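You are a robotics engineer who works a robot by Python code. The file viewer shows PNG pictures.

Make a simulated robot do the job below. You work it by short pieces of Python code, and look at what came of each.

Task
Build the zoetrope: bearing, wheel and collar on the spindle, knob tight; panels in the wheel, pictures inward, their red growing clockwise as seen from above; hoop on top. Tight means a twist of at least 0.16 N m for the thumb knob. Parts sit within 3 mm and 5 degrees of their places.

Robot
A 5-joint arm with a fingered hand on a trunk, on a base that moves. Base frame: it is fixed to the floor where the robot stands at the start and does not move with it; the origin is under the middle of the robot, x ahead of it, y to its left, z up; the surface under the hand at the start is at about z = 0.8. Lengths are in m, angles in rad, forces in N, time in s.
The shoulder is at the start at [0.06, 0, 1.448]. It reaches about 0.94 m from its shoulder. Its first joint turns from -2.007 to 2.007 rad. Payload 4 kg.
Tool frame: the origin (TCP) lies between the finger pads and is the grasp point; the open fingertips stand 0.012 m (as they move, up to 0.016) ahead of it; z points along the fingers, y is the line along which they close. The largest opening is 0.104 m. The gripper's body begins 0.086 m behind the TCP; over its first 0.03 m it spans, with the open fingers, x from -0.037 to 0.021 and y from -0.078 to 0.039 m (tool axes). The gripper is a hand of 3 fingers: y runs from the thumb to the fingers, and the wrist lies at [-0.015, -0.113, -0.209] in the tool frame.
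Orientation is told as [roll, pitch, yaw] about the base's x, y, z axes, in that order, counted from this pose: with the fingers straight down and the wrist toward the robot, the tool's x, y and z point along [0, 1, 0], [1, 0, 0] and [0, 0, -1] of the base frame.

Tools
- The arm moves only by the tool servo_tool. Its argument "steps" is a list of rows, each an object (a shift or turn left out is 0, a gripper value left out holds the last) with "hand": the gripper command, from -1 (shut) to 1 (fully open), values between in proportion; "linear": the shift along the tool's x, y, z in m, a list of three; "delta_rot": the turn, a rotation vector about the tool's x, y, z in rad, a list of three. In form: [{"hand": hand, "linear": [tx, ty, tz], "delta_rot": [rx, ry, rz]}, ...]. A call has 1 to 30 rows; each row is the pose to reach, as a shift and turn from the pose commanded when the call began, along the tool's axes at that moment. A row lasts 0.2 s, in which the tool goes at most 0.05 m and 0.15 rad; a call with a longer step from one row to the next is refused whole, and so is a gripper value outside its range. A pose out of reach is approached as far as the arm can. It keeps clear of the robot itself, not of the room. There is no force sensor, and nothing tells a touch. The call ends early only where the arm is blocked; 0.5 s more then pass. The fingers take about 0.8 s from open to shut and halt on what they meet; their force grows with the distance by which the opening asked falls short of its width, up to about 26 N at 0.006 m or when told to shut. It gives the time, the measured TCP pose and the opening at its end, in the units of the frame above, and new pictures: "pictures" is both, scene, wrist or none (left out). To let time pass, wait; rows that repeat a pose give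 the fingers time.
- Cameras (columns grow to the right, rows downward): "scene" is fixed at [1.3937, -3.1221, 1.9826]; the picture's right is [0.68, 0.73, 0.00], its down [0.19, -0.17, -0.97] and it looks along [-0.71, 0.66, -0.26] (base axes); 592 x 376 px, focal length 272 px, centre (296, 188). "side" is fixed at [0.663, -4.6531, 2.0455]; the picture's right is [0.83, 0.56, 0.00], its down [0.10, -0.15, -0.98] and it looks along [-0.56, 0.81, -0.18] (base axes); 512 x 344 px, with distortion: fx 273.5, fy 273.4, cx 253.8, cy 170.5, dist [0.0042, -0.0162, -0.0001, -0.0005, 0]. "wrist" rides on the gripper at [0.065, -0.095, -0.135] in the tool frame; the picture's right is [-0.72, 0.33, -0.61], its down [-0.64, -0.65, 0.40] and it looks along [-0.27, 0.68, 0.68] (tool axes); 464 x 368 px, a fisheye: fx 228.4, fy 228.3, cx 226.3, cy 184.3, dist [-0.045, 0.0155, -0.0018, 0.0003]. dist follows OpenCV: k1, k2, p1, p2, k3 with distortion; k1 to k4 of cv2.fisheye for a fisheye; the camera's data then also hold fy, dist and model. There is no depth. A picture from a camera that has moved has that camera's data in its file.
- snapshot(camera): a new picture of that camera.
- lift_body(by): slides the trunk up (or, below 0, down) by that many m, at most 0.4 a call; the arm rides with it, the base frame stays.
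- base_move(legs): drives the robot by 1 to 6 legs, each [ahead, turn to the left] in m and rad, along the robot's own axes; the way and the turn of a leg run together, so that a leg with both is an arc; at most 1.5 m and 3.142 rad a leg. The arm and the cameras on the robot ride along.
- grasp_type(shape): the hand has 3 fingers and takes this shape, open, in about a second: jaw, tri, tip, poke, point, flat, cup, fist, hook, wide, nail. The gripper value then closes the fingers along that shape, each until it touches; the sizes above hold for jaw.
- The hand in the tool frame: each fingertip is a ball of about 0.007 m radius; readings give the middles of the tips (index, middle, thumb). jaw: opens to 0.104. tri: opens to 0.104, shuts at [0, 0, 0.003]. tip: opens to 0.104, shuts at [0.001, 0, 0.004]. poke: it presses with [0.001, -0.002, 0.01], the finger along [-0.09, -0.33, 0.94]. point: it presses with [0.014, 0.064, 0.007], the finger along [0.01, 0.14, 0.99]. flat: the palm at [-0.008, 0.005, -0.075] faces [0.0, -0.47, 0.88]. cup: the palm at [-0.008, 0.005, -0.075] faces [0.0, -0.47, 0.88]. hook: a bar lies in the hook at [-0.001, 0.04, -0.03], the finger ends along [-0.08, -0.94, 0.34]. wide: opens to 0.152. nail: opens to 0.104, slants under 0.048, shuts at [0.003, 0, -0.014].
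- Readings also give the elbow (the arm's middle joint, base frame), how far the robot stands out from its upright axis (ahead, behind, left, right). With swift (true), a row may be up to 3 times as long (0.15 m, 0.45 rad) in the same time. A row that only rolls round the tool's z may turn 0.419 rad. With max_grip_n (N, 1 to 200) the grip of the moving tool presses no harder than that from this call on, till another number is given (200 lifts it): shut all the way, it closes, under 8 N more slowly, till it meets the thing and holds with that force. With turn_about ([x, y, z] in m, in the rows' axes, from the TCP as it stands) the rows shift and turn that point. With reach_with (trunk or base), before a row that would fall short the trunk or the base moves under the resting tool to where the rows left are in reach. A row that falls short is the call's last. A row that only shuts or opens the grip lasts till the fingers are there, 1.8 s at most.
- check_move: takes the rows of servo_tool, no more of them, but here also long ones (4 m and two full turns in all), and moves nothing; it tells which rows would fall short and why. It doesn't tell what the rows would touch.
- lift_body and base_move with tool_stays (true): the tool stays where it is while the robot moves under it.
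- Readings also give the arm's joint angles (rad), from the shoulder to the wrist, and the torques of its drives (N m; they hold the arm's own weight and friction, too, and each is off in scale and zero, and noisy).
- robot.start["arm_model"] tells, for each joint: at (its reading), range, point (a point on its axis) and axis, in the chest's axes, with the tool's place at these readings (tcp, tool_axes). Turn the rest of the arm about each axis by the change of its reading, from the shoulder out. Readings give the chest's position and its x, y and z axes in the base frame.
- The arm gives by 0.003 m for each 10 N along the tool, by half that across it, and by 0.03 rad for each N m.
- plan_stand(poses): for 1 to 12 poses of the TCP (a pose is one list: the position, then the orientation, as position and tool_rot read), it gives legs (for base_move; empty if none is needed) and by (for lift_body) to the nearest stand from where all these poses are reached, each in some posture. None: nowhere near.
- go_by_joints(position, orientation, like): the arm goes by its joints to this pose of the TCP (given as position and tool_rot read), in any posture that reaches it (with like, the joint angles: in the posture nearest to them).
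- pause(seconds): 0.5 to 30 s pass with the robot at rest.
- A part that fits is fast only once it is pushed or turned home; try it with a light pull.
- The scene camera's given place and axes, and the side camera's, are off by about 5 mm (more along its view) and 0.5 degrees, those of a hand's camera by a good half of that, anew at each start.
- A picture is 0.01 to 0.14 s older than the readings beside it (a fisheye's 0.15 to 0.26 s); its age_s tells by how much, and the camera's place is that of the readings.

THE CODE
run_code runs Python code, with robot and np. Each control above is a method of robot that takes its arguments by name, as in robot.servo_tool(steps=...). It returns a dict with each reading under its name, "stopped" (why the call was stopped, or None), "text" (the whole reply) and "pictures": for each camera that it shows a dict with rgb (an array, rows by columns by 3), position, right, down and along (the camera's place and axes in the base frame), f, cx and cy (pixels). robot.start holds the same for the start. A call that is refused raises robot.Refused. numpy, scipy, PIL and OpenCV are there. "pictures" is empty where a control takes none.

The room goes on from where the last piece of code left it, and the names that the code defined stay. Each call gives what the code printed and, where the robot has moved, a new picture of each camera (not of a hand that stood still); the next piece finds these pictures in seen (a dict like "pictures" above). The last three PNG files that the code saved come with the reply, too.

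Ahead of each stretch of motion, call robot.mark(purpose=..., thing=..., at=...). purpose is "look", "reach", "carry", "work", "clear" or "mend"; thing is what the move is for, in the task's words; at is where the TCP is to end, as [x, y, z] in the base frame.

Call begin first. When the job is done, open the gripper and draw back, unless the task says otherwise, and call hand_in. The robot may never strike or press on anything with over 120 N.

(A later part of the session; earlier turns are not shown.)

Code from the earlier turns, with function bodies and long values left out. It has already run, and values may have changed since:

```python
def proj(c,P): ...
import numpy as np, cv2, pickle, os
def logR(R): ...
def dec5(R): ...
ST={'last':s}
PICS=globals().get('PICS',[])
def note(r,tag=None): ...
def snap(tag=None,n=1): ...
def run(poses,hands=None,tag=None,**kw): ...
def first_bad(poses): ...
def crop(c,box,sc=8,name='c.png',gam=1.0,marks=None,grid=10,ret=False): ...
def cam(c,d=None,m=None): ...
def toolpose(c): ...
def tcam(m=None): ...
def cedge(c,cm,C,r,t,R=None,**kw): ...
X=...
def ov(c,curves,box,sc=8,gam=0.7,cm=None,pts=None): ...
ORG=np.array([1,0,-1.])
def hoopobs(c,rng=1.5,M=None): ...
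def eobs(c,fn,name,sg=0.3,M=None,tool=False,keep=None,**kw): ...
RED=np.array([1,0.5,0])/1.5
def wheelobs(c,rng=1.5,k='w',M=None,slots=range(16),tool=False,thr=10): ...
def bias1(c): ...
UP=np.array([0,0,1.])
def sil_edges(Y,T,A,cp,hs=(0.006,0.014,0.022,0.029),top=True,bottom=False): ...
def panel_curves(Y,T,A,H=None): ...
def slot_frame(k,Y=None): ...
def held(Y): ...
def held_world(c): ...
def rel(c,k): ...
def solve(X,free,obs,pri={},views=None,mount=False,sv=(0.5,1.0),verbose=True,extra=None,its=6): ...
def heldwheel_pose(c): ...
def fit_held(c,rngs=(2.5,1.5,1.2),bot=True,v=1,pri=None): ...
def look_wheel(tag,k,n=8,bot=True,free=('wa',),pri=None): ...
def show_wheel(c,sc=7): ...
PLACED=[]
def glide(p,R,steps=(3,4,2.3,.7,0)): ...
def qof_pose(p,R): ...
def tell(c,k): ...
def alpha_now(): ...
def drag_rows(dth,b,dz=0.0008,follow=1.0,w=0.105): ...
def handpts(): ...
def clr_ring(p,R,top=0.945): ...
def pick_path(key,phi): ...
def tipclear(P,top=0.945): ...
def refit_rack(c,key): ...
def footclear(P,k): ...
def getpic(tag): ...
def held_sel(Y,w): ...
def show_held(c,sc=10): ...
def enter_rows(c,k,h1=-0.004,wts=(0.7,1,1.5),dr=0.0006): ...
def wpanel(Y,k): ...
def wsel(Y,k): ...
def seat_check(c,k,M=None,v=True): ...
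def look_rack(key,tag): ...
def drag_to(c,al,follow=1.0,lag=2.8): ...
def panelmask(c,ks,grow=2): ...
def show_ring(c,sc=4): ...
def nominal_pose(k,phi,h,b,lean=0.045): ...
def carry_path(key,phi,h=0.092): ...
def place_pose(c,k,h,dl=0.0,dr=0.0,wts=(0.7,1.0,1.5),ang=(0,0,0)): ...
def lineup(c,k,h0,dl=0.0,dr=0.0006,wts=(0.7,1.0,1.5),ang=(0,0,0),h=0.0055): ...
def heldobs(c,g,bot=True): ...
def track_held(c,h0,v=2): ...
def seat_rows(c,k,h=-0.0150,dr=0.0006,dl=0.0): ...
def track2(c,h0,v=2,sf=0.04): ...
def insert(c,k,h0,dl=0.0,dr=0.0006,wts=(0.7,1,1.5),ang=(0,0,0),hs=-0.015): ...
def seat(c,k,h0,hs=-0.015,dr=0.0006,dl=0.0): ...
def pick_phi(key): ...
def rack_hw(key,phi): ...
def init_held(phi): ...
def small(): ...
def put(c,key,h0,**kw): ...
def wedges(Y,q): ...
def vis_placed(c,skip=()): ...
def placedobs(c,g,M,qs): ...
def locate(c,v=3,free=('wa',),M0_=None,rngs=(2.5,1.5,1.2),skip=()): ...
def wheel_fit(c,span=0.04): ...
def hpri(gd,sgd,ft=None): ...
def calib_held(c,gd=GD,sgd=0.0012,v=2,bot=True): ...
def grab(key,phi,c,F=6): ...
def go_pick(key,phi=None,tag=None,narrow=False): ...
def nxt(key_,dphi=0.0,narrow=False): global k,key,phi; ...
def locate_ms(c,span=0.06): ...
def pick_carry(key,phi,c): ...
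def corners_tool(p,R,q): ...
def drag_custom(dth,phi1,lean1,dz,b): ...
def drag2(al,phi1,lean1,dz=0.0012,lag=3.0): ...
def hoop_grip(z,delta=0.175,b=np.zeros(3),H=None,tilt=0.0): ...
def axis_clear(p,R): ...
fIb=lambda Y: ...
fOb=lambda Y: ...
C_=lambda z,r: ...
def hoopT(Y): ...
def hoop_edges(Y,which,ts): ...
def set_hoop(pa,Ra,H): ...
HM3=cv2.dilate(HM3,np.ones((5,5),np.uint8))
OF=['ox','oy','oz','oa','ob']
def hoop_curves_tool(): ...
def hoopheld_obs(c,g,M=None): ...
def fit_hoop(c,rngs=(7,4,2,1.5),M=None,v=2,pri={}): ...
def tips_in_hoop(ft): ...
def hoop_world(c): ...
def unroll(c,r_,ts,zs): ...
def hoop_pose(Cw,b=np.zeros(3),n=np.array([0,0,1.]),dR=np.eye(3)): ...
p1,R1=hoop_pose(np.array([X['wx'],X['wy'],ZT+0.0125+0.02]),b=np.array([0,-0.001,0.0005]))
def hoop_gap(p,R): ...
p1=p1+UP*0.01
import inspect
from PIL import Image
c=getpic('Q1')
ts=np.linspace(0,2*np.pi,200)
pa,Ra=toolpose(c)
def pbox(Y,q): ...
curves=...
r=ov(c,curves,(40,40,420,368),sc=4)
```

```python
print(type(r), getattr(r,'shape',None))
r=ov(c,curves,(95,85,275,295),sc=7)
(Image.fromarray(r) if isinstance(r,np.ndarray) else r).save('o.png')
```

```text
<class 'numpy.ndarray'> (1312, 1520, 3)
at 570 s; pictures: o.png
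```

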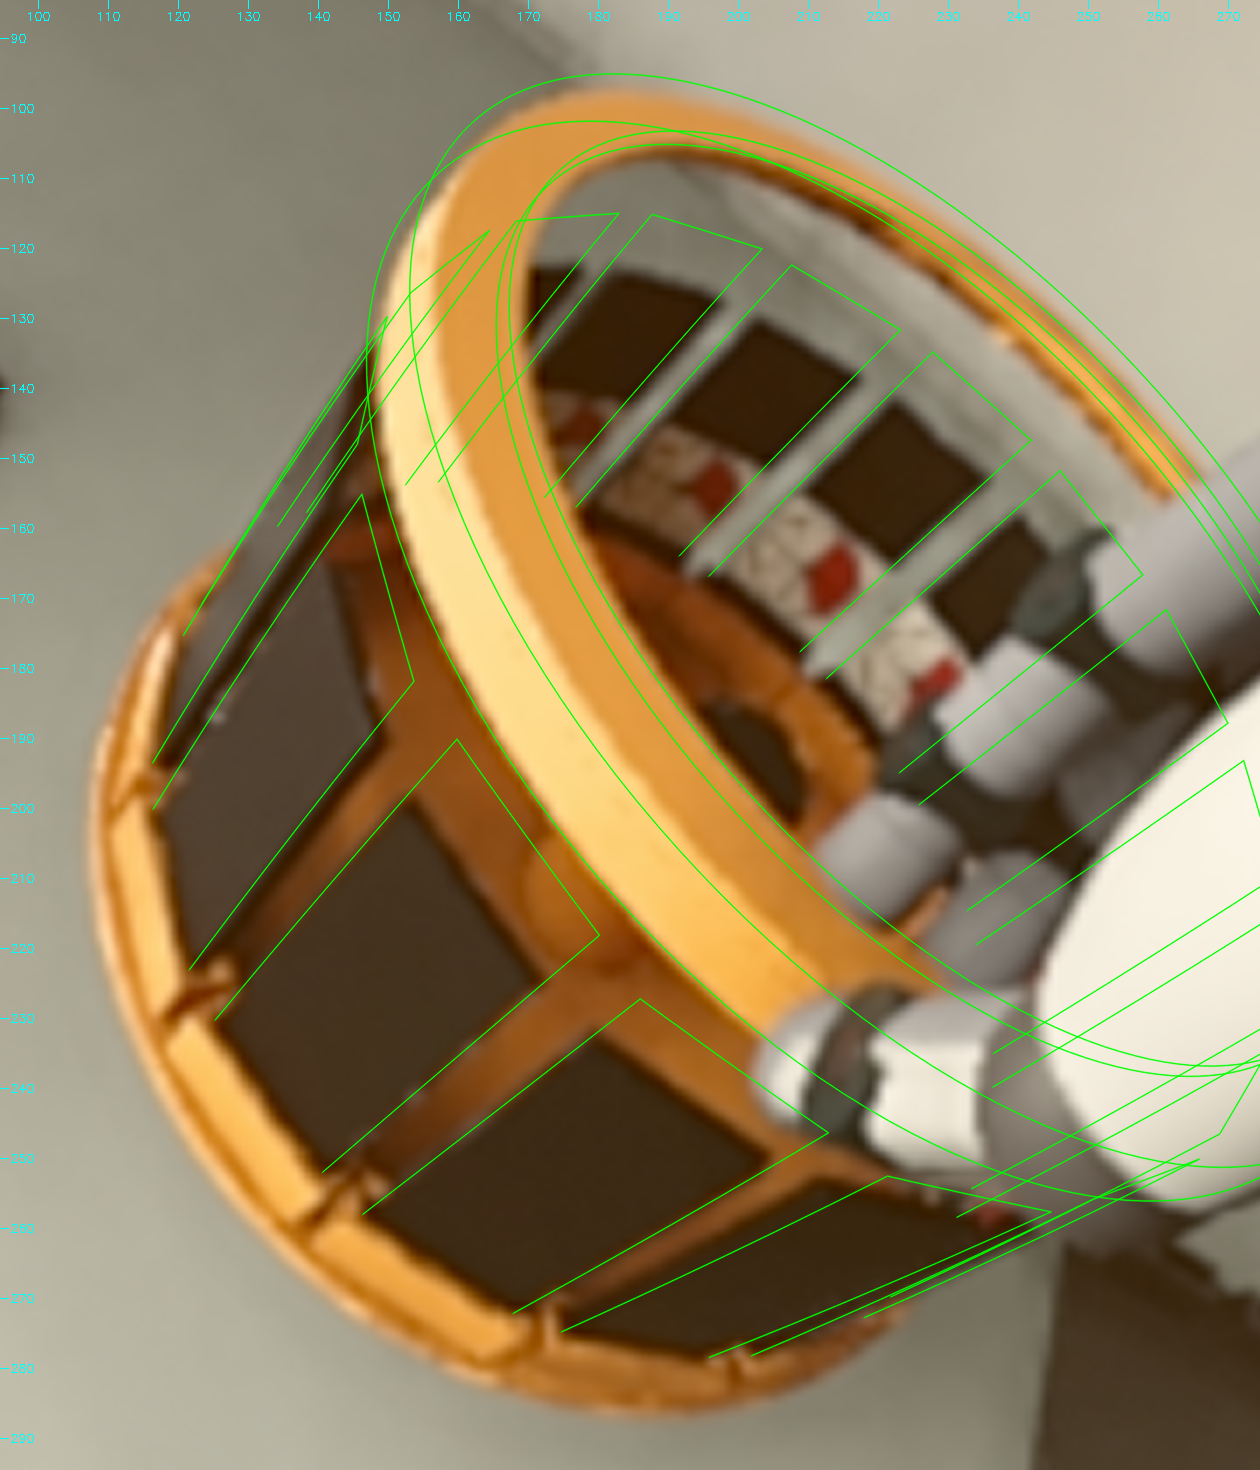

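```python
def pbox(Y,q):
    T,A=wpanel(Y,q); w=Y['Wp']/2; t=0.0015; out=[]
    for y in (-t,t):
        L=np.array([(-w,y,-0.0705),(-w,y,0.0),(w,y,0.0),(w,y,-0.0705)])
        out.append(T+np.concatenate([np.linspace(L[i],L[i+1],8) for i in range(3)])@A.T)
    return out
def hoopmask(c,grow=2,world=None):
    M=np.zeros(HM3.shape,np.uint8); ts=np.linspace(0,2*np.pi,73); cm=tcam() if world is None else cam(c)
    U=[proj(cm,(hoop_edges if world is None else world)(X,w,ts)[0]) for w in ('ot','it','ob','ib')]
    for i in range(72):
        pts=np.concatenate([u[i:i+2] for u in U]); cv2.fillConvexPoly(M,cv2.convexHull(np.round(pts).astype(np.int32)),1)
    return cv2.dilate(M,np.ones((2*grow+1,)*2,np.uint8)).astype(HM3.dtype)
def psil(Y,q,cp):
    T,A=wpanel(Y,q); v=A.T@(cp-T); w=Y['Wp']/2; t=0.0015; L=[];D=[];N=[]
    far=-np.sign(v[1])*t
    for x in (-0.009,-0.003,0.003,0.009):
        L.append((x,far if v[2]>0 else -far,0)); D.append((1,0,0)); N.append((0,0,-1))
    for z in (0.006,0.013,0.020,0.027):
        for s in (-1,1):
            L.append((s*w,far if s*v[0]>w else -far,-z)); D.append((0,0,1)); N.append((-s,0,0))
    return T+np.array(L)@A.T,np.array(D,float)@A.T,np.array(N,float)@A.T
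LUM=np.array([0.5,0.4,0.1])
def drumobs(c,g,M,thr=10):
    cm=cam(c); cp=cm['position']; o=[]
    for q in PLACED:
        T,A=wpanel(X,q); v=cp-T
        if abs(v@A[:,1])/np.linalg.norm(v)<0.2: continue
        Mq=np.maximum(M,panelmask(c,[j for j in PLACED if j!=q and np.linalg.norm(cp-wpanel(X,j)[0])<np.linalg.norm(v)-0.07],1))
        o+=eobs(c,lambda Y,q=q:psil(Y,q,cp),'s%d'%q,M=Mq,wts=LUM,sign=-1,rng=g,thr=thr,sg=0.35)
    return o
X0h={k:X[k] for k in OF}
ob=fit_hoop(c)
print({k:np.round(X[k]-X0h[k],4) for k in OF})
hoop_world(c)
pa,Ra=toolpose(c)
curves=[pa+hoop_edges(X,w,ts)[0]@Ra.T for w in ('ot','it','ob','ib')]
for q in PLACED: curves+=pbox(X,q)
curves.append(np.c_[X['wx']+X['Rd']*np.cos(ts),X['wy']+X['Rd']*np.sin(ts),X['wz']+0*ts])
Image.fromarray(ov(c,curves,(95,85,275,295),sc=7)).save('o.png')
```

```text
cost 19.4 ox=-1.0(0.2) oy=88.0(0.9) oz=15.4(1.0) oa=252.8(2.7) ob=-16.4(3.8)
ot:0.47n21; it:0.27n14; ob:0.30n12; ib:1.26n8
{'ox': np.float64(-0.0039), 'oy': np.float64(-0.0083), 'oz': np.float64(-0.0053), 'oa': np.float64(0.0404), 'ob': np.float64(0.0022)}
centre [0.2982 0.1846 0.9896] normal [0.042 0.012 0.999] skirt z 0.9732..0.9826 tips [[77.0, -7.7], [76.1, -7.2], [99.6, -12.6]]
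at 570 s; pictures: o.png
```

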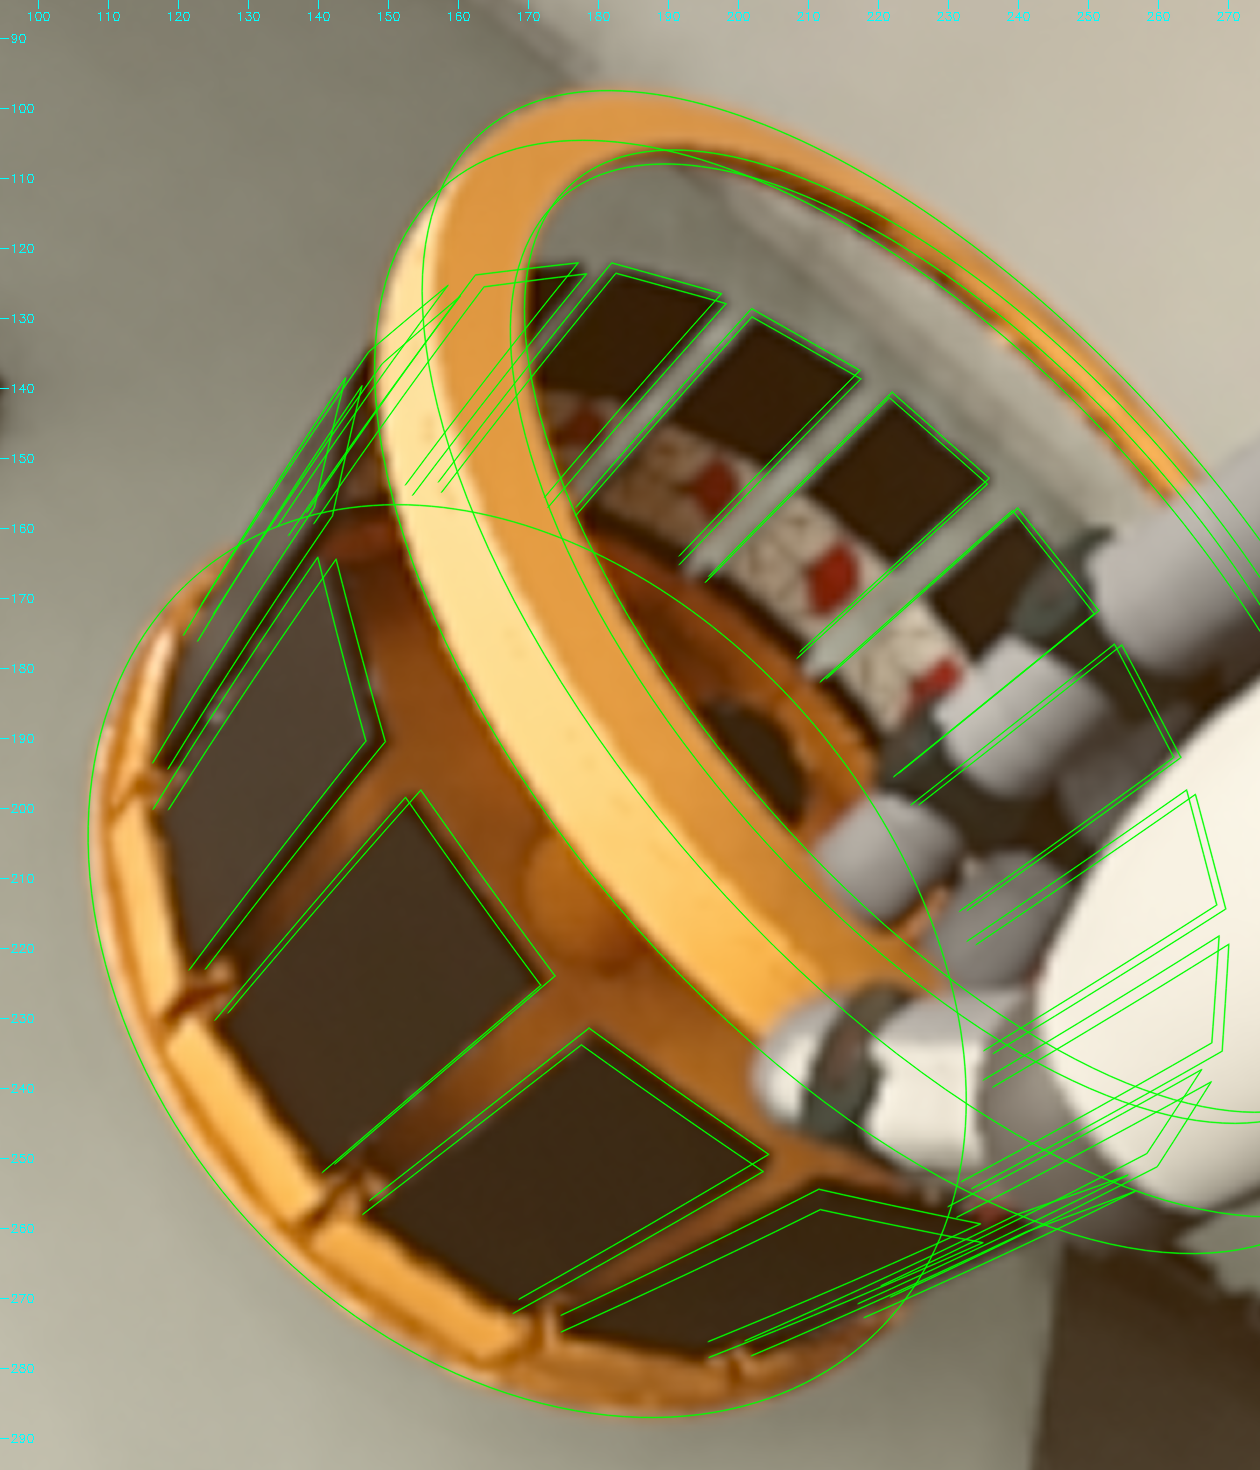

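```python
print([p_.get('tag') for p_ in PICS[-12:]])
Xf={k:X[k] for k in OF}; X.update(X0h)
for p_ in PICS[-6:]: print(p_.get('tag'),np.round(p_['read']['fingertips'],4).tolist(),p_['read'].get('opening'),tips_in_hoop(p_['read']['fingertips']))
c0=PICS[-2]
cur=[hoop_edges(X,w,ts)[0] for w in ('ot','it','ob','ib')]
a=ov(c0,cur,(135,85,275,255),sc=6,cm=tcam()); b=ov(c,cur,(135,85,275,255),sc=6,cm=tcam())
Image.fromarray(np.hstack([a,b])).save('o.png')
```

```text
['O3', 'O4', 'O5', 'O6', 'O7', 'O8', 'O9', 'O10', 'O11', 'O12', 'O13', 'Q1']
O9 [[0.0058, 0.0175, 0.0039], [-0.011, 0.018, 0.0039], [-0.0003, -0.0183, 0.0017]] None [[80.6, -0.1], [81.3, -0.3], [116.0, -5.6]]
O10 [[0.0057, 0.0118, 0.0038], [-0.0117, 0.0129, 0.0048], [0.0, -0.0103, 0.0019]] None [[86.2, -1.2], [86.1, -2.3], [108.2, -4.1]]
O11 [[0.0057, 0.0118, 0.0038], [-0.0117, 0.0129, 0.0048], [0.0001, -0.0116, 0.0016]] None [[86.2, -1.2], [86.1, -2.3], [109.5, -4.1]]
O12 [[0.0057, 0.0118, 0.0038], [-0.0098, 0.013, 0.0034], [0.0002, -0.011, 0.0017]] None [[86.2, -1.2], [86.0, -0.8], [108.9, -4.0]]
O13 [[0.0057, 0.0118, 0.0038], [-0.0098, 0.013, 0.0034], [-0.0003, -0.0116, 0.0027]] None [[86.2, -1.2], [86.0, -0.8], [109.3, -5.2]]
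Q1 [[0.0057, 0.0118, 0.0038], [-0.0098, 0.013, 0.0034], [-0.0003, -0.0116, 0.0027]] None [[86.2, -1.2], [86.0, -0.8], [109.3, -5.2]]
at 570 s; pictures: o.png
```

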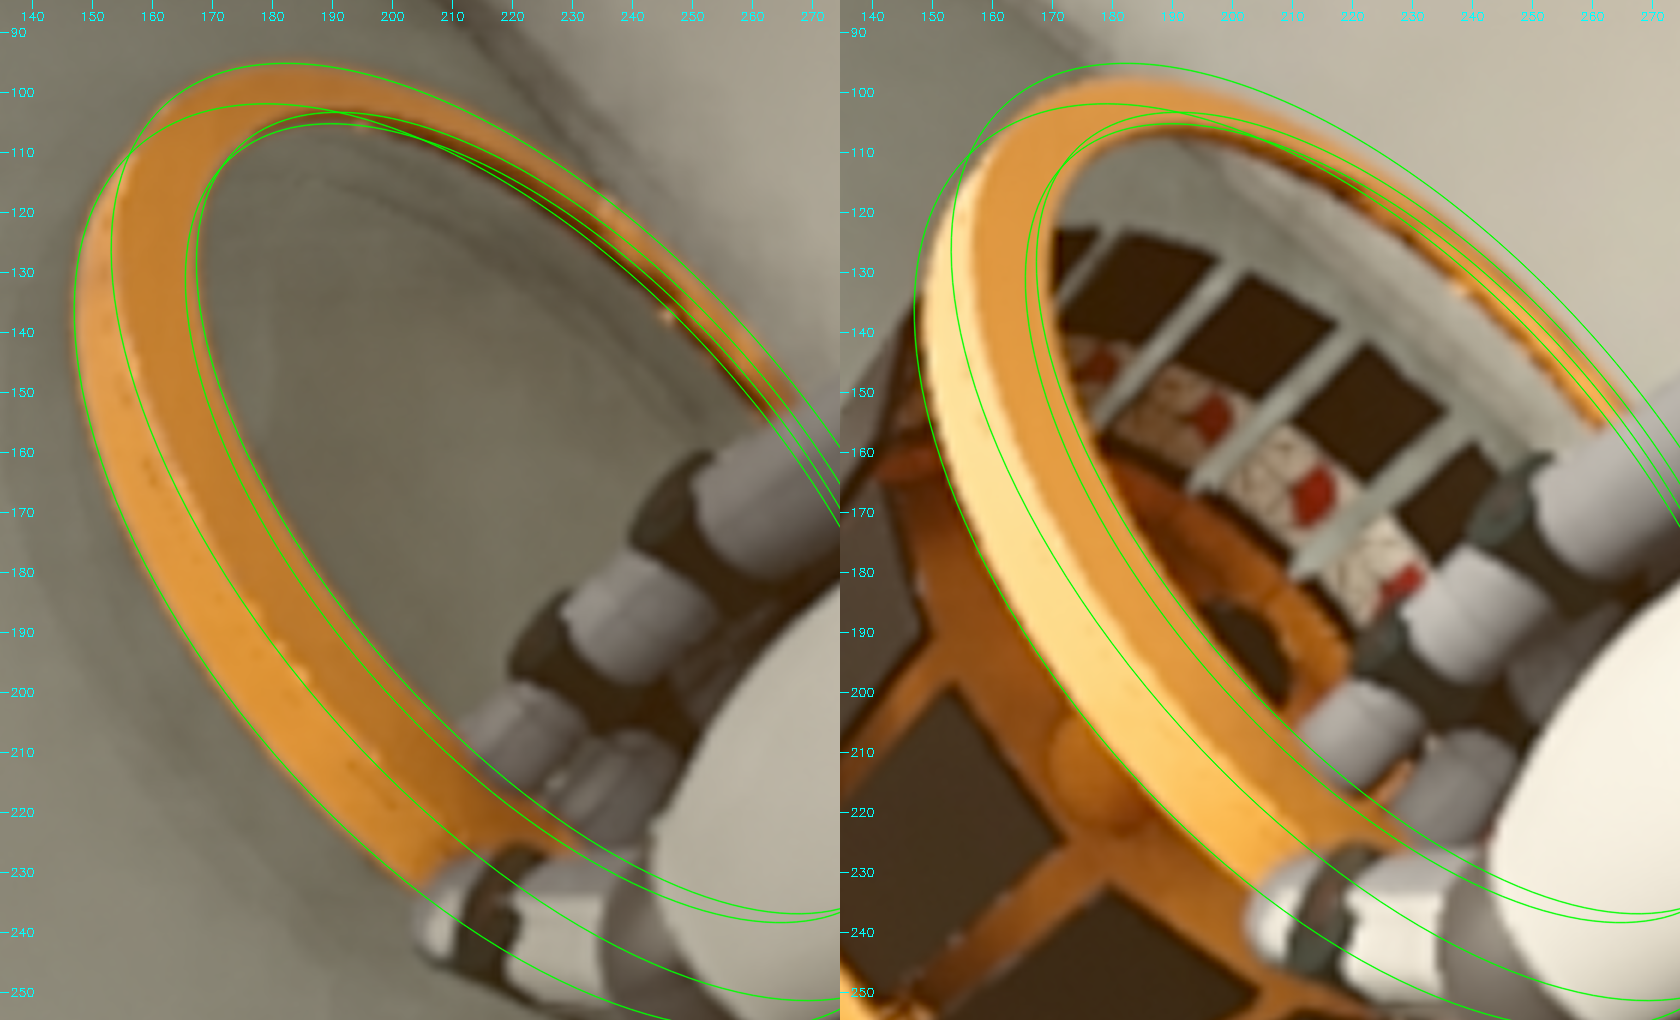

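```python
import dis,io
ob=hoopheld_obs(c,4)
for o in ob: print([type(x).__name__ if i in(0,2) else (np.shape(x) if i==3 else x) for i,x in enumerate(o)], [np.shape(y) for y in o[2](X)])
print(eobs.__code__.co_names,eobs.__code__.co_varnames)
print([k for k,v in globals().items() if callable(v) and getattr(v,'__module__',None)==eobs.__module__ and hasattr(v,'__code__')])
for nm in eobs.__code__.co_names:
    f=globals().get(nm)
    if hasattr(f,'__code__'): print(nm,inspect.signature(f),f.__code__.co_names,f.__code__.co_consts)
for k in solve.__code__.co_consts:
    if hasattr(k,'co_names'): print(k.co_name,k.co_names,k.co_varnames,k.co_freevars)
print(c['rgbf'].dtype,c['rgbf'].max(),c['rgbf'].shape)
```

```text
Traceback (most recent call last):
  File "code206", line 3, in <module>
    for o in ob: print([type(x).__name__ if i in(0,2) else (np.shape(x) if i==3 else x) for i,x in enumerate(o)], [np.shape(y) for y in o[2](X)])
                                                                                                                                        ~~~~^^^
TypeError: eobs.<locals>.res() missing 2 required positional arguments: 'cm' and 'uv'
at 570 s; pictures: none, as the robot has not moved
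```

```python
for o in ob: print([type(x).__name__ if i in(0,2) else (np.shape(x) if i==3 else x) for i,x in enumerate(o)], np.round(o[2](X,tcam(),o[3]),1)[:40])
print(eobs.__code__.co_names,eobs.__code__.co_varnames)
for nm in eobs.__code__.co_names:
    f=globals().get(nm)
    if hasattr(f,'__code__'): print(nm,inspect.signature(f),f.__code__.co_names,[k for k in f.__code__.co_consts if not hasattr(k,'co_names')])
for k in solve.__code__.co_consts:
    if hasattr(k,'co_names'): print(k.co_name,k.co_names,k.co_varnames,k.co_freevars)
print(c['rgbf'].dtype,c['rgbf'].max(),c['rgbf'].shape)
```

```text
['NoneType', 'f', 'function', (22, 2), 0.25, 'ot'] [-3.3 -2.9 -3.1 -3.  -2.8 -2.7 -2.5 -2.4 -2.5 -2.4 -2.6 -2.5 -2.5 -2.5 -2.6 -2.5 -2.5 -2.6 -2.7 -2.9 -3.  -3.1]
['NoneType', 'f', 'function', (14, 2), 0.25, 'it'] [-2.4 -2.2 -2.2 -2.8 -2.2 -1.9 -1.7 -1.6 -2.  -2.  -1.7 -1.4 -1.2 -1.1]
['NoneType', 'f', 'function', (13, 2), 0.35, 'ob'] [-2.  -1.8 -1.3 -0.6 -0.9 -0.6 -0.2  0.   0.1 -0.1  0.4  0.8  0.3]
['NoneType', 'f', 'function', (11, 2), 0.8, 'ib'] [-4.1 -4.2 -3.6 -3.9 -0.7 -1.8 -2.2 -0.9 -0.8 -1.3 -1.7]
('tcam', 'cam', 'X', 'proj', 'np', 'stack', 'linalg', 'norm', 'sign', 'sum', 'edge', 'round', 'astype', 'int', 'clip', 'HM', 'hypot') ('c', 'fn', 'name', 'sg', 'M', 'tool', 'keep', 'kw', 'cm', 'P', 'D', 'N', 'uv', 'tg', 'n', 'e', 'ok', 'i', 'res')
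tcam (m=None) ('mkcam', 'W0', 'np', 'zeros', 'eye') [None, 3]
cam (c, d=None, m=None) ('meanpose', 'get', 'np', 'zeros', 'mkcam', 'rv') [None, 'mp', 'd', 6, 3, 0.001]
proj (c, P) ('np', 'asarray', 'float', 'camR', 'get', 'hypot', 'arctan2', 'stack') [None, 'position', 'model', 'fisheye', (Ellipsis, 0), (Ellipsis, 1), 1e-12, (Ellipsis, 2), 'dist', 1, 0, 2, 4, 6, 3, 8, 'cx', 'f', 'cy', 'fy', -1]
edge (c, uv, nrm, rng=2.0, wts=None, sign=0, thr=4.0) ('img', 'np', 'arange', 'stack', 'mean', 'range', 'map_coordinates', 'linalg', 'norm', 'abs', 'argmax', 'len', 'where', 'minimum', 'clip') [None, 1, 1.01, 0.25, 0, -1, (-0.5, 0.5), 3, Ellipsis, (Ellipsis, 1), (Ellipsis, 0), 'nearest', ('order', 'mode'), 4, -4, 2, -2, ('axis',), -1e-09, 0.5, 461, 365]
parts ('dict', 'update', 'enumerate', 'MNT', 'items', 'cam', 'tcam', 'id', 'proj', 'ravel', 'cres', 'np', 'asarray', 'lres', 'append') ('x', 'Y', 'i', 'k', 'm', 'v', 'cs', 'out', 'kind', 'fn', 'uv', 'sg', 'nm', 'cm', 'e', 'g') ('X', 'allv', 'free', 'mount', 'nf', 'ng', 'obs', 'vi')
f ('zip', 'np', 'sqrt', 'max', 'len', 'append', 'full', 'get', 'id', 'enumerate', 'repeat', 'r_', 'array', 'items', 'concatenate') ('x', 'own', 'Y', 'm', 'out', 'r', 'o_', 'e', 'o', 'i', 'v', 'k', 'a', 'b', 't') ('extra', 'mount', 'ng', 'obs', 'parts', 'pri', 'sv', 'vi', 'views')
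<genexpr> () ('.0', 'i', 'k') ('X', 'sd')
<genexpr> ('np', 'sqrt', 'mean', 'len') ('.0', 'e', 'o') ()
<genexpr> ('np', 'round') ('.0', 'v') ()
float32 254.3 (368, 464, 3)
at 570 s; pictures: none, as the robot has not moved
```

```python
from scipy.optimize import least_squares
def linpic(c):
    d=dict(c); d['rgbf']=(255*(c['rgbf']/255.)**2.2).astype(np.float32); return d
def hobs2(c,g,M=None,crease=True):
    o=hoopheld_obs(c,g,M); M=HM3 if M is None else M
    C,A=hoopT(X); v=A.T@(tcam()['position']-C); a0=np.arctan2(v[1],v[0]); dist=np.hypot(v[0],v[1]); ho=np.arccos(min(1,X['hro']/dist))
    ts_=a0+np.linspace(-ho+0.15,ho-0.15,22)
    if crease: o+=eobs(c,lambda Y:hoop_edges(Y,'ot',ts_),'cr',M=M,tool=True,wts=np.array([0.2,0.6,0.2]),sign=-1,rng=g,thr=8,sg=0.35)
    return o
def tipsRZ(Y,ft):
    C,A=hoopT(Y); q=(np.array(ft)-C)@A; return np.c_[np.hypot(q[:,0],q[:,1]),q[:,2]]
def pinch(Y,ft):
    t=tipsRZ(Y,ft); return np.array([(t[0,0]+t[1,0])/4+t[2,0]/2-(Y['hro']+Y['hri'])/2,(t[0,1]+t[1,1])/4+t[2,1]/2])
def fit_pinch(c,pz,pr=0.0,rngs=(5,3,2,1.5),M=None,geo=(),sdp=(0.0004,0.0004),v=1,crease=True,skip=()):
    ft=c['read']['fingertips']; names=OF+list(geo); tc=tcam()
    for g in rngs:
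        ob=[o for o in hobs2(c,g,M,crease) if o[5] not in skip]
        def f(x):
            Y=dict(X); Y.update(zip(names,x*1e-3)); 
            return np.concatenate([o[2](Y,tc,o[3])/o[4] for o in ob]+[(pinch(Y,ft)-[pr,pz])/sdp*3])
        s=least_squares(f,np.array([X[n] for n in names])*1e3,loss='soft_l1',f_scale=2.0); X.update(zip(names,s.x*1e-3))
    if v:
        sd=np.sqrt(np.diag(np.linalg.inv(s.jac.T@s.jac)))
        print(c.get('tag'),'cost %.1f'%s.cost,' '.join('%s=%.1f(%.1f)'%(n,a,b) for n,a,b in zip(names,s.x,sd)),'pinch',np.round(pinch(X,ft)*1e3,1))
        print('   ',' '.join('%s:%.2f/%.2f n%d'%(o[5],np.mean(o[2](X,tc,o[3])),np.std(o[2](X,tc,o[3])),len(o[3])) for o in ob))
    return ob
X.update(X0h); G0={k:X[k] for k in('hro','hri','oh','of')}
pin0=pinch(X,c['read']['fingertips']); print('pinch0',pin0*1e3)
for tag in ('O11','O12','O13','Q1'):
    for cr,geo in ((False,()),(True,('oh','hri','of'))):
        X.update(X0h); X.update(G0); fit_pinch(getpic(tag),pin0[1],pin0[0],geo=geo,crease=cr); hoop_world(getpic(tag))
X.update(G0)
```

```text
pinch0 [-1.2236 -3.0822]
O11 cost 18.9 ox=0.3(0.1) oy=96.5(0.1) oz=18.4(0.1) oa=190.1(0.8) ob=-0.3(1.8) pinch [-1.3 -3. ]
    ot:-0.06/0.12 n21 it:0.00/0.07 n14 ob:0.07/0.18 n13 ib:1.05/0.87 n11
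centre [0.4584 0.5053 0.8205] normal [0.052 0.037 0.998] skirt z 0.8021..0.8156 tips [[86.2, -1.7], [85.6, -2.4], [109.4, -3.9]]
O11 cost 16.2 ox=-0.4(0.1) oy=97.3(0.1) oz=18.7(0.1) oa=193.5(0.8) ob=6.5(1.7) oh=13.5(0.2) hri=92.8(0.1) of=2.2(0.5) pinch [-1.2 -3.1]
    ot:0.01/0.09 n21 it:-0.01/0.15 n14 ob:0.04/0.22 n13 ib:-0.07/0.72 n11 cr:-0.10/0.43 n10
centre [0.4595 0.5052 0.8203] normal [0.059 0.034 0.998] skirt z 0.7996..0.8140 tips [[87.0, -1.8], [86.3, -2.5], [110.2, -4.1]]
O12 cost 17.4 ox=3.2(0.1) oy=96.3(0.1) oz=20.8(0.1) oa=216.0(0.8) ob=-20.6(1.8) pinch [-1.4 -2.9]
    ot:-0.04/0.16 n22 it:0.04/0.09 n14 ob:0.04/0.22 n13 ib:0.37/0.91 n12
centre [0.4575 0.5073 0.8389] normal [0.061 0.069 0.996] skirt z 0.8175..0.8370 tips [[86.2, -1.5], [86.1, -1.1], [108.9, -4.4]]
O12 cost 13.2 ox=2.6(0.1) oy=96.9(0.1) oz=21.0(0.1) oa=218.4(0.8) ob=-15.8(1.6) oh=13.1(0.2) hri=92.6(0.1) of=3.4(0.5) pinch [-1.3 -3. ]
    ot:0.00/0.06 n22 it:0.01/0.10 n14 ob:0.02/0.10 n13 ib:0.03/0.77 n12 cr:0.00/0.34 n13
centre [0.4584 0.5072 0.8387] normal [0.066 0.067 0.996] skirt z 0.8157..0.8357 tips [[86.9, -1.6], [86.7, -1.2], [109.6, -4.6]]
O13 cost 12.6 ox=2.9(0.1) oy=96.3(0.1) oz=20.8(0.1) oa=212.3(0.8) ob=-18.5(1.7) pinch [-1.2 -3.1]
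    ot:-0.04/0.14 n22 it:0.02/0.16 n14 ob:0.02/0.18 n13 ib:0.33/0.65 n12
centre [0.4577 0.5071 0.839 ] normal [0.059 0.065 0.996] skirt z 0.8180..0.8367 tips [[86.2, -1.2], [86.0, -0.8], [109.3, -5.1]]
O13 cost 9.9 ox=2.4(0.1) oy=96.9(0.1) oz=21.0(0.1) oa=214.8(0.8) ob=-13.9(1.6) oh=13.1(0.2) hri=92.6(0.1) of=3.5(0.4) pinch [-1.1 -3.2]
    ot:-0.00/0.08 n22 it:-0.02/0.09 n14 ob:0.03/0.15 n13 ib:0.01/0.51 n12 cr:-0.05/0.27 n13
centre [0.4586 0.5071 0.8389] normal [0.064 0.063 0.996] skirt z 0.8163..0.8354 tips [[86.9, -1.3], [86.6, -0.9], [110.0, -5.3]]
Q1 cost 78.0 ox=0.2(0.1) oy=95.8(0.1) oz=22.8(0.1) oa=234.6(0.9) ob=-7.5(2.0) pinch [-1.4 -3. ]
    ot:-0.05/0.21 n21 it:-0.32/0.29 n14 ob:1.03/0.43 n13 ib:0.14/1.20 n11
centre [0.3063 0.1891 0.984 ] normal [ 0.029 -0.003  1.   ] skirt z 0.9692..0.9753 tips [[86.3, -1.0], [85.6, -0.4], [109.1, -5.4]]
Q1 cost 32.9 ox=-0.3(0.1) oy=96.4(0.1) oz=23.1(0.1) oa=237.3(0.8) ob=-2.9(1.8) oh=14.3(0.2) hri=92.2(0.1) of=3.5(0.5) pinch [-1.1 -3.2]
    ot:-0.01/0.16 n21 it:-0.04/0.25 n14 ob:0.04/0.35 n13 ib:0.03/1.09 n11 cr:0.04/0.45 n14
centre [0.3071 0.1888 0.9839] normal [ 0.033 -0.006  0.999] skirt z 0.9660..0.9731 tips [[87.0, -1.1], [86.2, -0.5], [109.8, -5.6]]
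at 570 s; pictures: none, as the robot has not moved
```

```python
X.update(hro=0.1064,hri=0.0926,oh=0.0133,of=0.0035)
def discobs(c,g,M):
    cm=cam(c); v=cm['position']-[X['wx'],X['wy'],X['wz']]; a0=np.arctan2(v[1],v[0]); t_=a0+np.linspace(-1.35,1.35,28)
    def fn(Y):
        er=np.c_[np.cos(t_),np.sin(t_),0*t_]; et=np.c_[-np.sin(t_),np.cos(t_),0*t_]
        return np.array([Y['wx'],Y['wy'],Y['wz']])+er*Y['Rd'],et,-er
    return eobs(c,fn,'disc',M=M,wts=ORG,sign=1,rng=g,thr=10,sg=0.4)
def fit_drum(c,Mh,rngs=(3,2,1.5),v=1,Hm=None):
    c['sv']=(1.0,1.5); pri={}
    for q in PLACED:
        for s_,m,sd in (('l',0,0.012),('t',0,0.006),('a',0,0.00025),('r',0,0.0003),('z',0.0004,0.0005),('y',0,0.02)): pri['w%d%s'%(q,s_)]=(m,sd); X['w%d%s'%(q,s_)]=m
    M=np.maximum(Mh,hoopmask(c,2) if Hm is None else Hm)
    for g in rngs:
        ob=drumobs(c,g,M)+discobs(c,g,M)
        qs=[int(o[5][1:]) for o in ob if o[5][0]=='s']; fr=['w%d%s'%(q,s_) for q in qs for s_ in 'ltaz']
        solve(X,['wa','Wp']+fr,ob,pri={**{n:pri[n] for n in fr},'Wp':(0.0298,0.0005)},views=[c],verbose=0,its=4)
    if v:
        print('alpha %.2f'%alpha_now(),'view',np.round(c['d'],1),'Wp %.1f'%(X['Wp']*1e3),{o[5]:len(o[3]) for o in ob})
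        print({q:(round(X['w%dl'%q]*70,1),round(X['w%dz'%q]*1e3,1)) for q in qs})
    return ob
c=getpic('Q1'); fit_pinch(c,pin0[1],pin0[0]); ob=fit_drum(c,HM3); hoop_world(c); print('bias',np.round(bias1(c)*1e3,1) if True else '')
def show(c,box=(95,85,275,295),sc=7,name='o.png'):
    pa,Ra=toolpose(c); ts=np.linspace(0,2*np.pi,200)
    curves=[pa+hoop_edges(X,w,ts)[0]@Ra.T for w in ('ot','it','ob')]
    for q in PLACED: curves+=pbox(X,q)
    curves.append(np.c_[X['wx']+X['Rd']*np.cos(ts),X['wy']+X['Rd']*np.sin(ts),X['wz']+0*ts])
    Image.fromarray(ov(c,curves,box,sc=sc)).save(name)
show(c)
```

```text
Q1 cost 65.6 ox=-0.4(0.1) oy=96.4(0.1) oz=23.1(0.1) oa=236.9(0.8) ob=-1.5(1.7) pinch [-1.3 -3.1]
    ot:-0.00/0.15 n21 it:-0.33/0.27 n14 ob:0.83/0.33 n13 ib:-0.12/1.04 n11 cr:0.04/0.41 n14
alpha 156.38 view [-0.6  0.4 -0.   0.1 -0.4  0.1] Wp 29.6 {'s13': 2, 's15': 11, 's14': 10, 's16': 7, 's4': 11, 's3': 3, 's6': 12, 's7': 4, 's5': 12, 'disc': 28}
{13: (np.float64(0.3), np.float64(0.4)), 15: (np.float64(0.2), np.float64(0.5)), 14: (np.float64(0.1), np.float64(0.6)), 16: (np.float64(0.4), np.float64(0.4)), 4: (np.float64(0.2), np.float64(0.6)), 3: (np.float64(0.2), np.float64(0.3)), 6: (np.float64(-0.3), np.float64(0.4)), 7: (np.float64(0.0), np.float64(0.4)), 5: (np.float64(0.7), np.float64(0.1))}
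centre [0.3065 0.1891 0.9838] normal [ 0.032 -0.008  0.999] skirt z 0.9669..0.9740 tips [[87.0, -1.0], [86.2, -0.4], [109.8, -5.5]]
bias [-0.9 -1.1  0.5]
at 570 s; pictures: o.png
```

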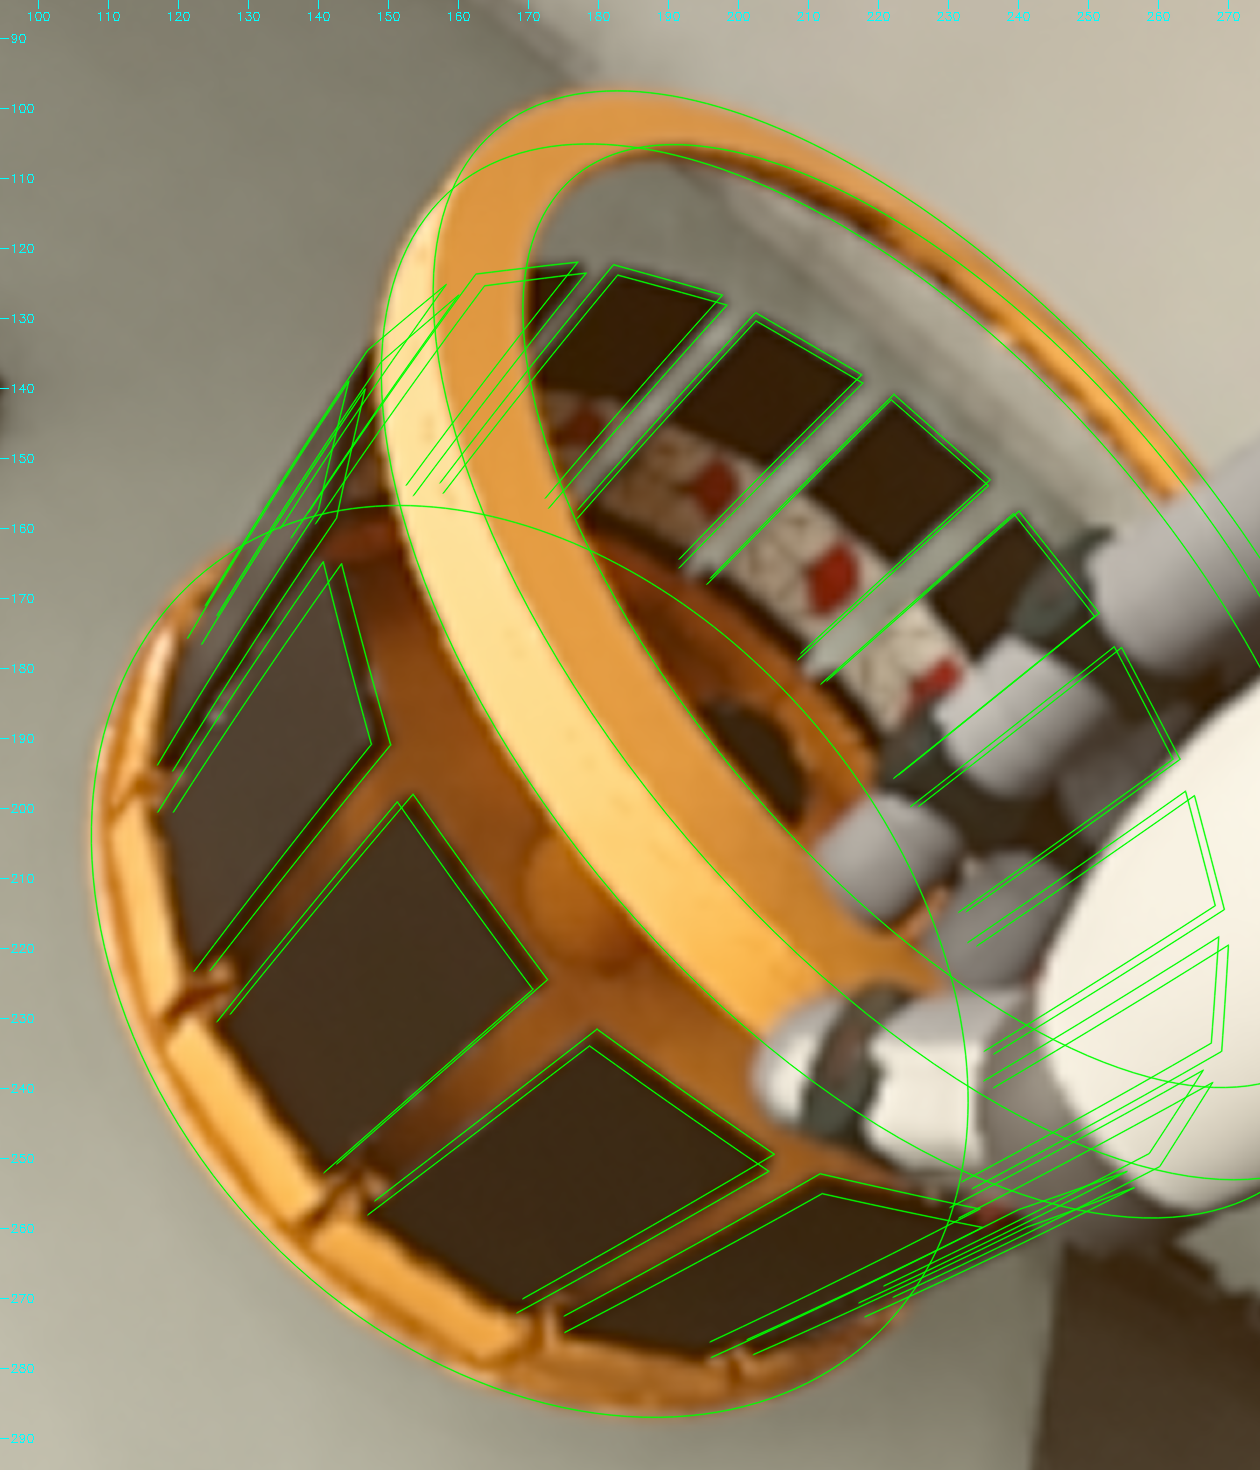

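```python
def hobs3(c,g,M=None):
    M=HM3 if M is None else M; o=[x for x in hobs2(c,g,M) if x[5] not in ('ob','ib')]
    C,A=hoopT(X); v=A.T@(tcam()['position']-C); a0=np.arctan2(v[1],v[0]); dist=np.hypot(v[0],v[1]); ho=np.arccos(min(1,X['hro']/dist))
    ts_=a0+np.linspace(-ho+0.15,ho-0.15,22)
    return o+eobs(linpic(c),lambda Y:hoop_edges(Y,'ob',ts_),'obL',M=M,tool=True,wts=np.array([0.3,0.6,0.1]),sign=1,rng=g,thr=8,sg=0.3)
def fit_pinch(c,pz=pin0[1],pr=pin0[0],rngs=(5,3,2,1.5),M=None,geo=(),sdp=(0.0004,0.0004),v=1,fix={},obsf=hobs3):
    ft=c['read']['fingertips']; X.update(fix); names=[n for n in OF if n not in fix]+list(geo); tc=tcam()
    for g in rngs:
        ob=obsf(c,g,M)
        def f(x):
            Y=dict(X); Y.update(zip(names,x*1e-3)); 
            return np.concatenate([o[2](Y,tc,o[3])/o[4] for o in ob]+[(pinch(Y,ft)-[pr,pz])/sdp*3])
        s=least_squares(f,np.array([X[n] for n in names])*1e3,loss='soft_l1',f_scale=2.0); X.update(zip(names,s.x*1e-3))
    if v:
        print(c.get('tag'),'cost %.1f'%s.cost,' '.join('%s=%.1f'%(n,a) for n,a in zip(names,s.x)),'pinch',np.round(pinch(X,ft)*1e3,1))
        print('   ',' '.join('%s:%.2f/%.2f n%d'%(o[5],np.mean(o[2](X,tc,o[3])),np.std(o[2](X,tc,o[3])),len(o[3])) for o in ob))
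    return ob
for fx in ({'ob':-0.025},{'ob':-0.014},{'ob':0.0},{'ob':0.012},{}):
    print(fx); fit_pinch(c,fix=fx); hoop_world(c)
fit_pinch(c,geo=('oh','hri')); hoop_world(c); X.update(hri=0.0926,oh=0.0133)
fit_pinch(c,pr=0.0); hoop_world(c)
fit_pinch(c,pz=-0.002); hoop_world(c)
fit_pinch(c); hoop_world(c)
```

```text
{'ob': -0.025}
Q1 cost 76.1 ox=-0.6 oy=96.8 oz=21.9 oa=234.0 pinch [-1.2 -4.1]
    ot:-0.03/0.60 n21 it:-0.26/0.27 n14 cr:-0.04/0.36 n13 obL:0.18/0.21 n13
centre [0.3068 0.1889 0.9851] normal [0.021 0.013 1.   ] skirt z 0.9691..0.9744 tips [[87.1, -1.9], [86.3, -1.6], [109.9, -6.4]]
{'ob': -0.014}
Q1 cost 40.4 ox=-0.5 oy=96.7 oz=22.6 oa=235.4 pinch [-1.1 -3.6]
    ot:-0.01/0.33 n21 it:-0.23/0.23 n14 cr:0.15/0.50 n14 obL:0.08/0.15 n13
centre [0.3068 0.189  0.9844] normal [0.027 0.003 1.   ] skirt z 0.9683..0.9740 tips [[87.2, -1.5], [86.4, -1.0], [110.0, -5.9]]
{'ob': 0.0}
Q1 cost 25.0 ox=-0.5 oy=96.5 oz=23.2 oa=237.4 pinch [-1.2 -3.1]
    ot:-0.01/0.16 n21 it:-0.16/0.27 n14 cr:0.23/0.41 n14 obL:0.04/0.20 n13
centre [0.3067 0.189  0.9837] normal [ 0.033 -0.009  0.999] skirt z 0.9668..0.9741 tips [[87.1, -1.0], [86.3, -0.4], [109.9, -5.5]]
{'ob': 0.012}
Q1 cost 61.3 ox=-0.4 oy=96.2 oz=23.7 oa=238.8 pinch [-1.4 -2.7]
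    ot:-0.05/0.39 n21 it:-0.12/0.37 n14 cr:0.30/0.46 n14 obL:0.10/0.37 n13
centre [0.3065 0.189  0.9832] normal [ 0.039 -0.02   0.999] skirt z 0.9653..0.9746 tips [[86.9, -0.7], [86.2, 0.1], [109.7, -5.1]]
{}
Q1 cost 22.9 ox=-0.5 oy=96.5 oz=23.1 oa=236.9 ob=-2.7 pinch [-1.2 -3.2]
    ot:-0.01/0.14 n21 it:-0.17/0.26 n14 cr:0.22/0.41 n14 obL:0.04/0.17 n13
centre [0.3067 0.189  0.9839] normal [ 0.032 -0.007  0.999] skirt z 0.9671..0.9740 tips [[87.1, -1.1], [86.3, -0.5], [109.9, -5.5]]
Q1 cost 19.2 ox=-0.4 oy=96.4 oz=23.1 oa=236.8 ob=-3.4 oh=13.1 hri=92.3 pinch [-1.1 -3.2]
    ot:-0.01/0.14 n21 it:-0.03/0.26 n14 cr:0.05/0.42 n14 obL:0.00/0.16 n13
centre [0.3066 0.1891 0.9839] normal [ 0.032 -0.006  0.999] skirt z 0.9673..0.9742 tips [[87.0, -1.1], [86.2, -0.5], [109.8, -5.6]]
Q1 cost 22.1 ox=-0.3 oy=97.3 oz=23.6 oa=236.0 ob=-5.7 pinch [-0.3 -2.8]
    ot:-0.00/0.15 n21 it:-0.19/0.23 n14 cr:0.17/0.23 n13 obL:0.17/0.15 n13
centre [0.3075 0.1895 0.9836] normal [ 0.03  -0.004  1.   ] skirt z 0.9670..0.9735 tips [[88.0, -0.7], [87.2, -0.2], [110.8, -5.2]]
Q1 cost 36.1 ox=-0.5 oy=96.7 oz=23.4 oa=236.1 ob=-0.5 pinch [-1.  -2.8]
    ot:-0.00/0.14 n21 it:-0.20/0.29 n14 cr:0.18/0.41 n14 obL:0.02/0.21 n13
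centre [0.3069 0.1891 0.9836] normal [ 0.032 -0.009  0.999] skirt z 0.9668..0.9738 tips [[87.3, -0.8], [86.5, -0.1], [110.1, -5.2]]
Q1 cost 22.9 ox=-0.5 oy=96.5 oz=23.1 oa=236.9 ob=-2.7 pinch [-1.2 -3.2]
    ot:-0.01/0.14 n21 it:-0.17/0.26 n14 cr:0.22/0.41 n14 obL:0.04/0.17 n13
centre [0.3067 0.189  0.9839] normal [ 0.032 -0.007  0.999] skirt z 0.9671..0.9740 tips [[87.1, -1.1], [86.3, -0.5], [109.9, -5.5]]
at 570 s; pictures: none, as the robot has not moved
```

```python
pa,Ra=toolpose(c); b=pa-ST['p']; dR=Ra@ST['R'].T; print(np.round(b*1e3,1),np.round(logR(dR)*1e3,1))
er=np.array([np.cos(0.38),np.sin(0.38),0]); n=UP+0.008*er; n/=np.linalg.norm(n)
Cw=np.array([X['wx'],X['wy'],0.9622])
p1,R1=hoop_pose(Cw,b,n,dR); print(np.round(p1,4),np.round(logR(ST['R'].T@R1),4),dec5(p1,R1))
poses=glide(p1,R1,steps=(2,3.5,3.5,2.3,1,.3,0)); print('bad',first_bad(poses))
print([round(hoop_gap(p+b,dR@R)*1e3,1) for p,R in poses])
robot.mark(purpose='carry',thing='hoop',at=[float(v) for v in p1])
r=run(poses,[-1]*len(poses)); print(r['stopped'])
c=snap('Q2',3); note(c) if False else None
c=getpic('Q2'); print(c['read'])
fit_pinch(c); ob=fit_drum(c,HM3); hoop_world(c); print('bias',np.round(bias1(c)*1e3,1)); show(c)
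```

```text
[-0.9 -1.1  0.5] [0.4 3.5 0.1]
Traceback (most recent call last):
  File "code211", line 4, in <module>
    p1,R1=hoop_pose(Cw,b,n,dR); print(np.round(p1,4),np.round(logR(ST['R'].T@R1),4),dec5(p1,R1))
                                                                                    ~~~~^^^^^^^
TypeError: dec5() takes 1 positional argument but 2 were given
at 570 s; pictures: none, as the robot has not moved
```

```python
p1,R1=hoop_pose(Cw,b,n,dR); print(np.round(p1,4),np.round(logR(ST['R'].T@R1),4))
poses=glide(p1,R1,steps=(2,3.5,3.5,2.3,1,.3,0)); fb=first_bad(poses); print('bad',fb)
gaps=[round(hoop_gap(p+b,dR@R)*1e3,1) for p,R in poses]; print(gaps)
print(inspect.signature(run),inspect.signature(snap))
assert np.linalg.norm(p1-ST['p'])<0.035 and np.linalg.norm(logR(ST['R'].T@R1))<0.05 and min(gaps)>1
robot.mark(purpose='carry',thing='hoop',at=[float(v) for v in p1])
r=run(poses,[-1]*len(poses))
snap('Q2',3)
c=getpic('Q2'); print(c['read'])
fit_pinch(c); ob=fit_drum(c,HM3); hoop_world(c); print('bias',np.round(bias1(c)*1e3,1)); show(c)
```

```text
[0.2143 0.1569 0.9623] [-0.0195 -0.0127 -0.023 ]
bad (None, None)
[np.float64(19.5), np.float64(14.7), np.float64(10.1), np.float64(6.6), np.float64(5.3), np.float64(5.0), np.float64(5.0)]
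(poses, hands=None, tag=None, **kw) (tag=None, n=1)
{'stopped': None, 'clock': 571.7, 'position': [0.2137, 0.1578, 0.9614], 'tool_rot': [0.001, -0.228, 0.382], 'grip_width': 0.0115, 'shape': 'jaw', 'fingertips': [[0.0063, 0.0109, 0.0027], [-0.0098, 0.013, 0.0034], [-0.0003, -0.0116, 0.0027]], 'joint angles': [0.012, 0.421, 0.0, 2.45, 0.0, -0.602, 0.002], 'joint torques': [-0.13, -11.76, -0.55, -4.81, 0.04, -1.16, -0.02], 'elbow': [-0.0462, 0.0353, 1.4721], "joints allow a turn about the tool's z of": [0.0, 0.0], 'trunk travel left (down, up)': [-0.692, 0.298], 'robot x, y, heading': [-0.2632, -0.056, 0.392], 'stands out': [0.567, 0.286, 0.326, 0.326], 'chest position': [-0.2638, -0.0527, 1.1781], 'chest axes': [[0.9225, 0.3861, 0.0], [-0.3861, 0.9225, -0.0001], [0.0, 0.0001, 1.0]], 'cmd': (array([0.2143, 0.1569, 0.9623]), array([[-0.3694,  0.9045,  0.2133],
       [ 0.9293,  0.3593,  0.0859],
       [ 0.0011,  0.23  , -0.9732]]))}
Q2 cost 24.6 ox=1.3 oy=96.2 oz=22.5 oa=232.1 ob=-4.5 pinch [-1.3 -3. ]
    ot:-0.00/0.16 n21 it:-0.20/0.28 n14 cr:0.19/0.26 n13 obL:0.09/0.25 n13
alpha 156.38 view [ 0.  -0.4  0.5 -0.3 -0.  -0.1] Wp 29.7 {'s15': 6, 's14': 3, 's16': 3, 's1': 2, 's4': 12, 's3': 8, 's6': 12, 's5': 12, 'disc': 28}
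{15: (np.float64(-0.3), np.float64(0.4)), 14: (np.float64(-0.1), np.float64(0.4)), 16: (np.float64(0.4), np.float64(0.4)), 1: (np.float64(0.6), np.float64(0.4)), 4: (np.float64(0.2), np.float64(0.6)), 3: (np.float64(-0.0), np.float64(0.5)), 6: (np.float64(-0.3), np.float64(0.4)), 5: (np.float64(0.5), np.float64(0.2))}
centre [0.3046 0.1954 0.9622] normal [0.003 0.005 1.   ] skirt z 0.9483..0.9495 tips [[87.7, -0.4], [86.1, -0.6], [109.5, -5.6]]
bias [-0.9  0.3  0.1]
at 572 s; pictures: scene, wrist, side, o.png
```

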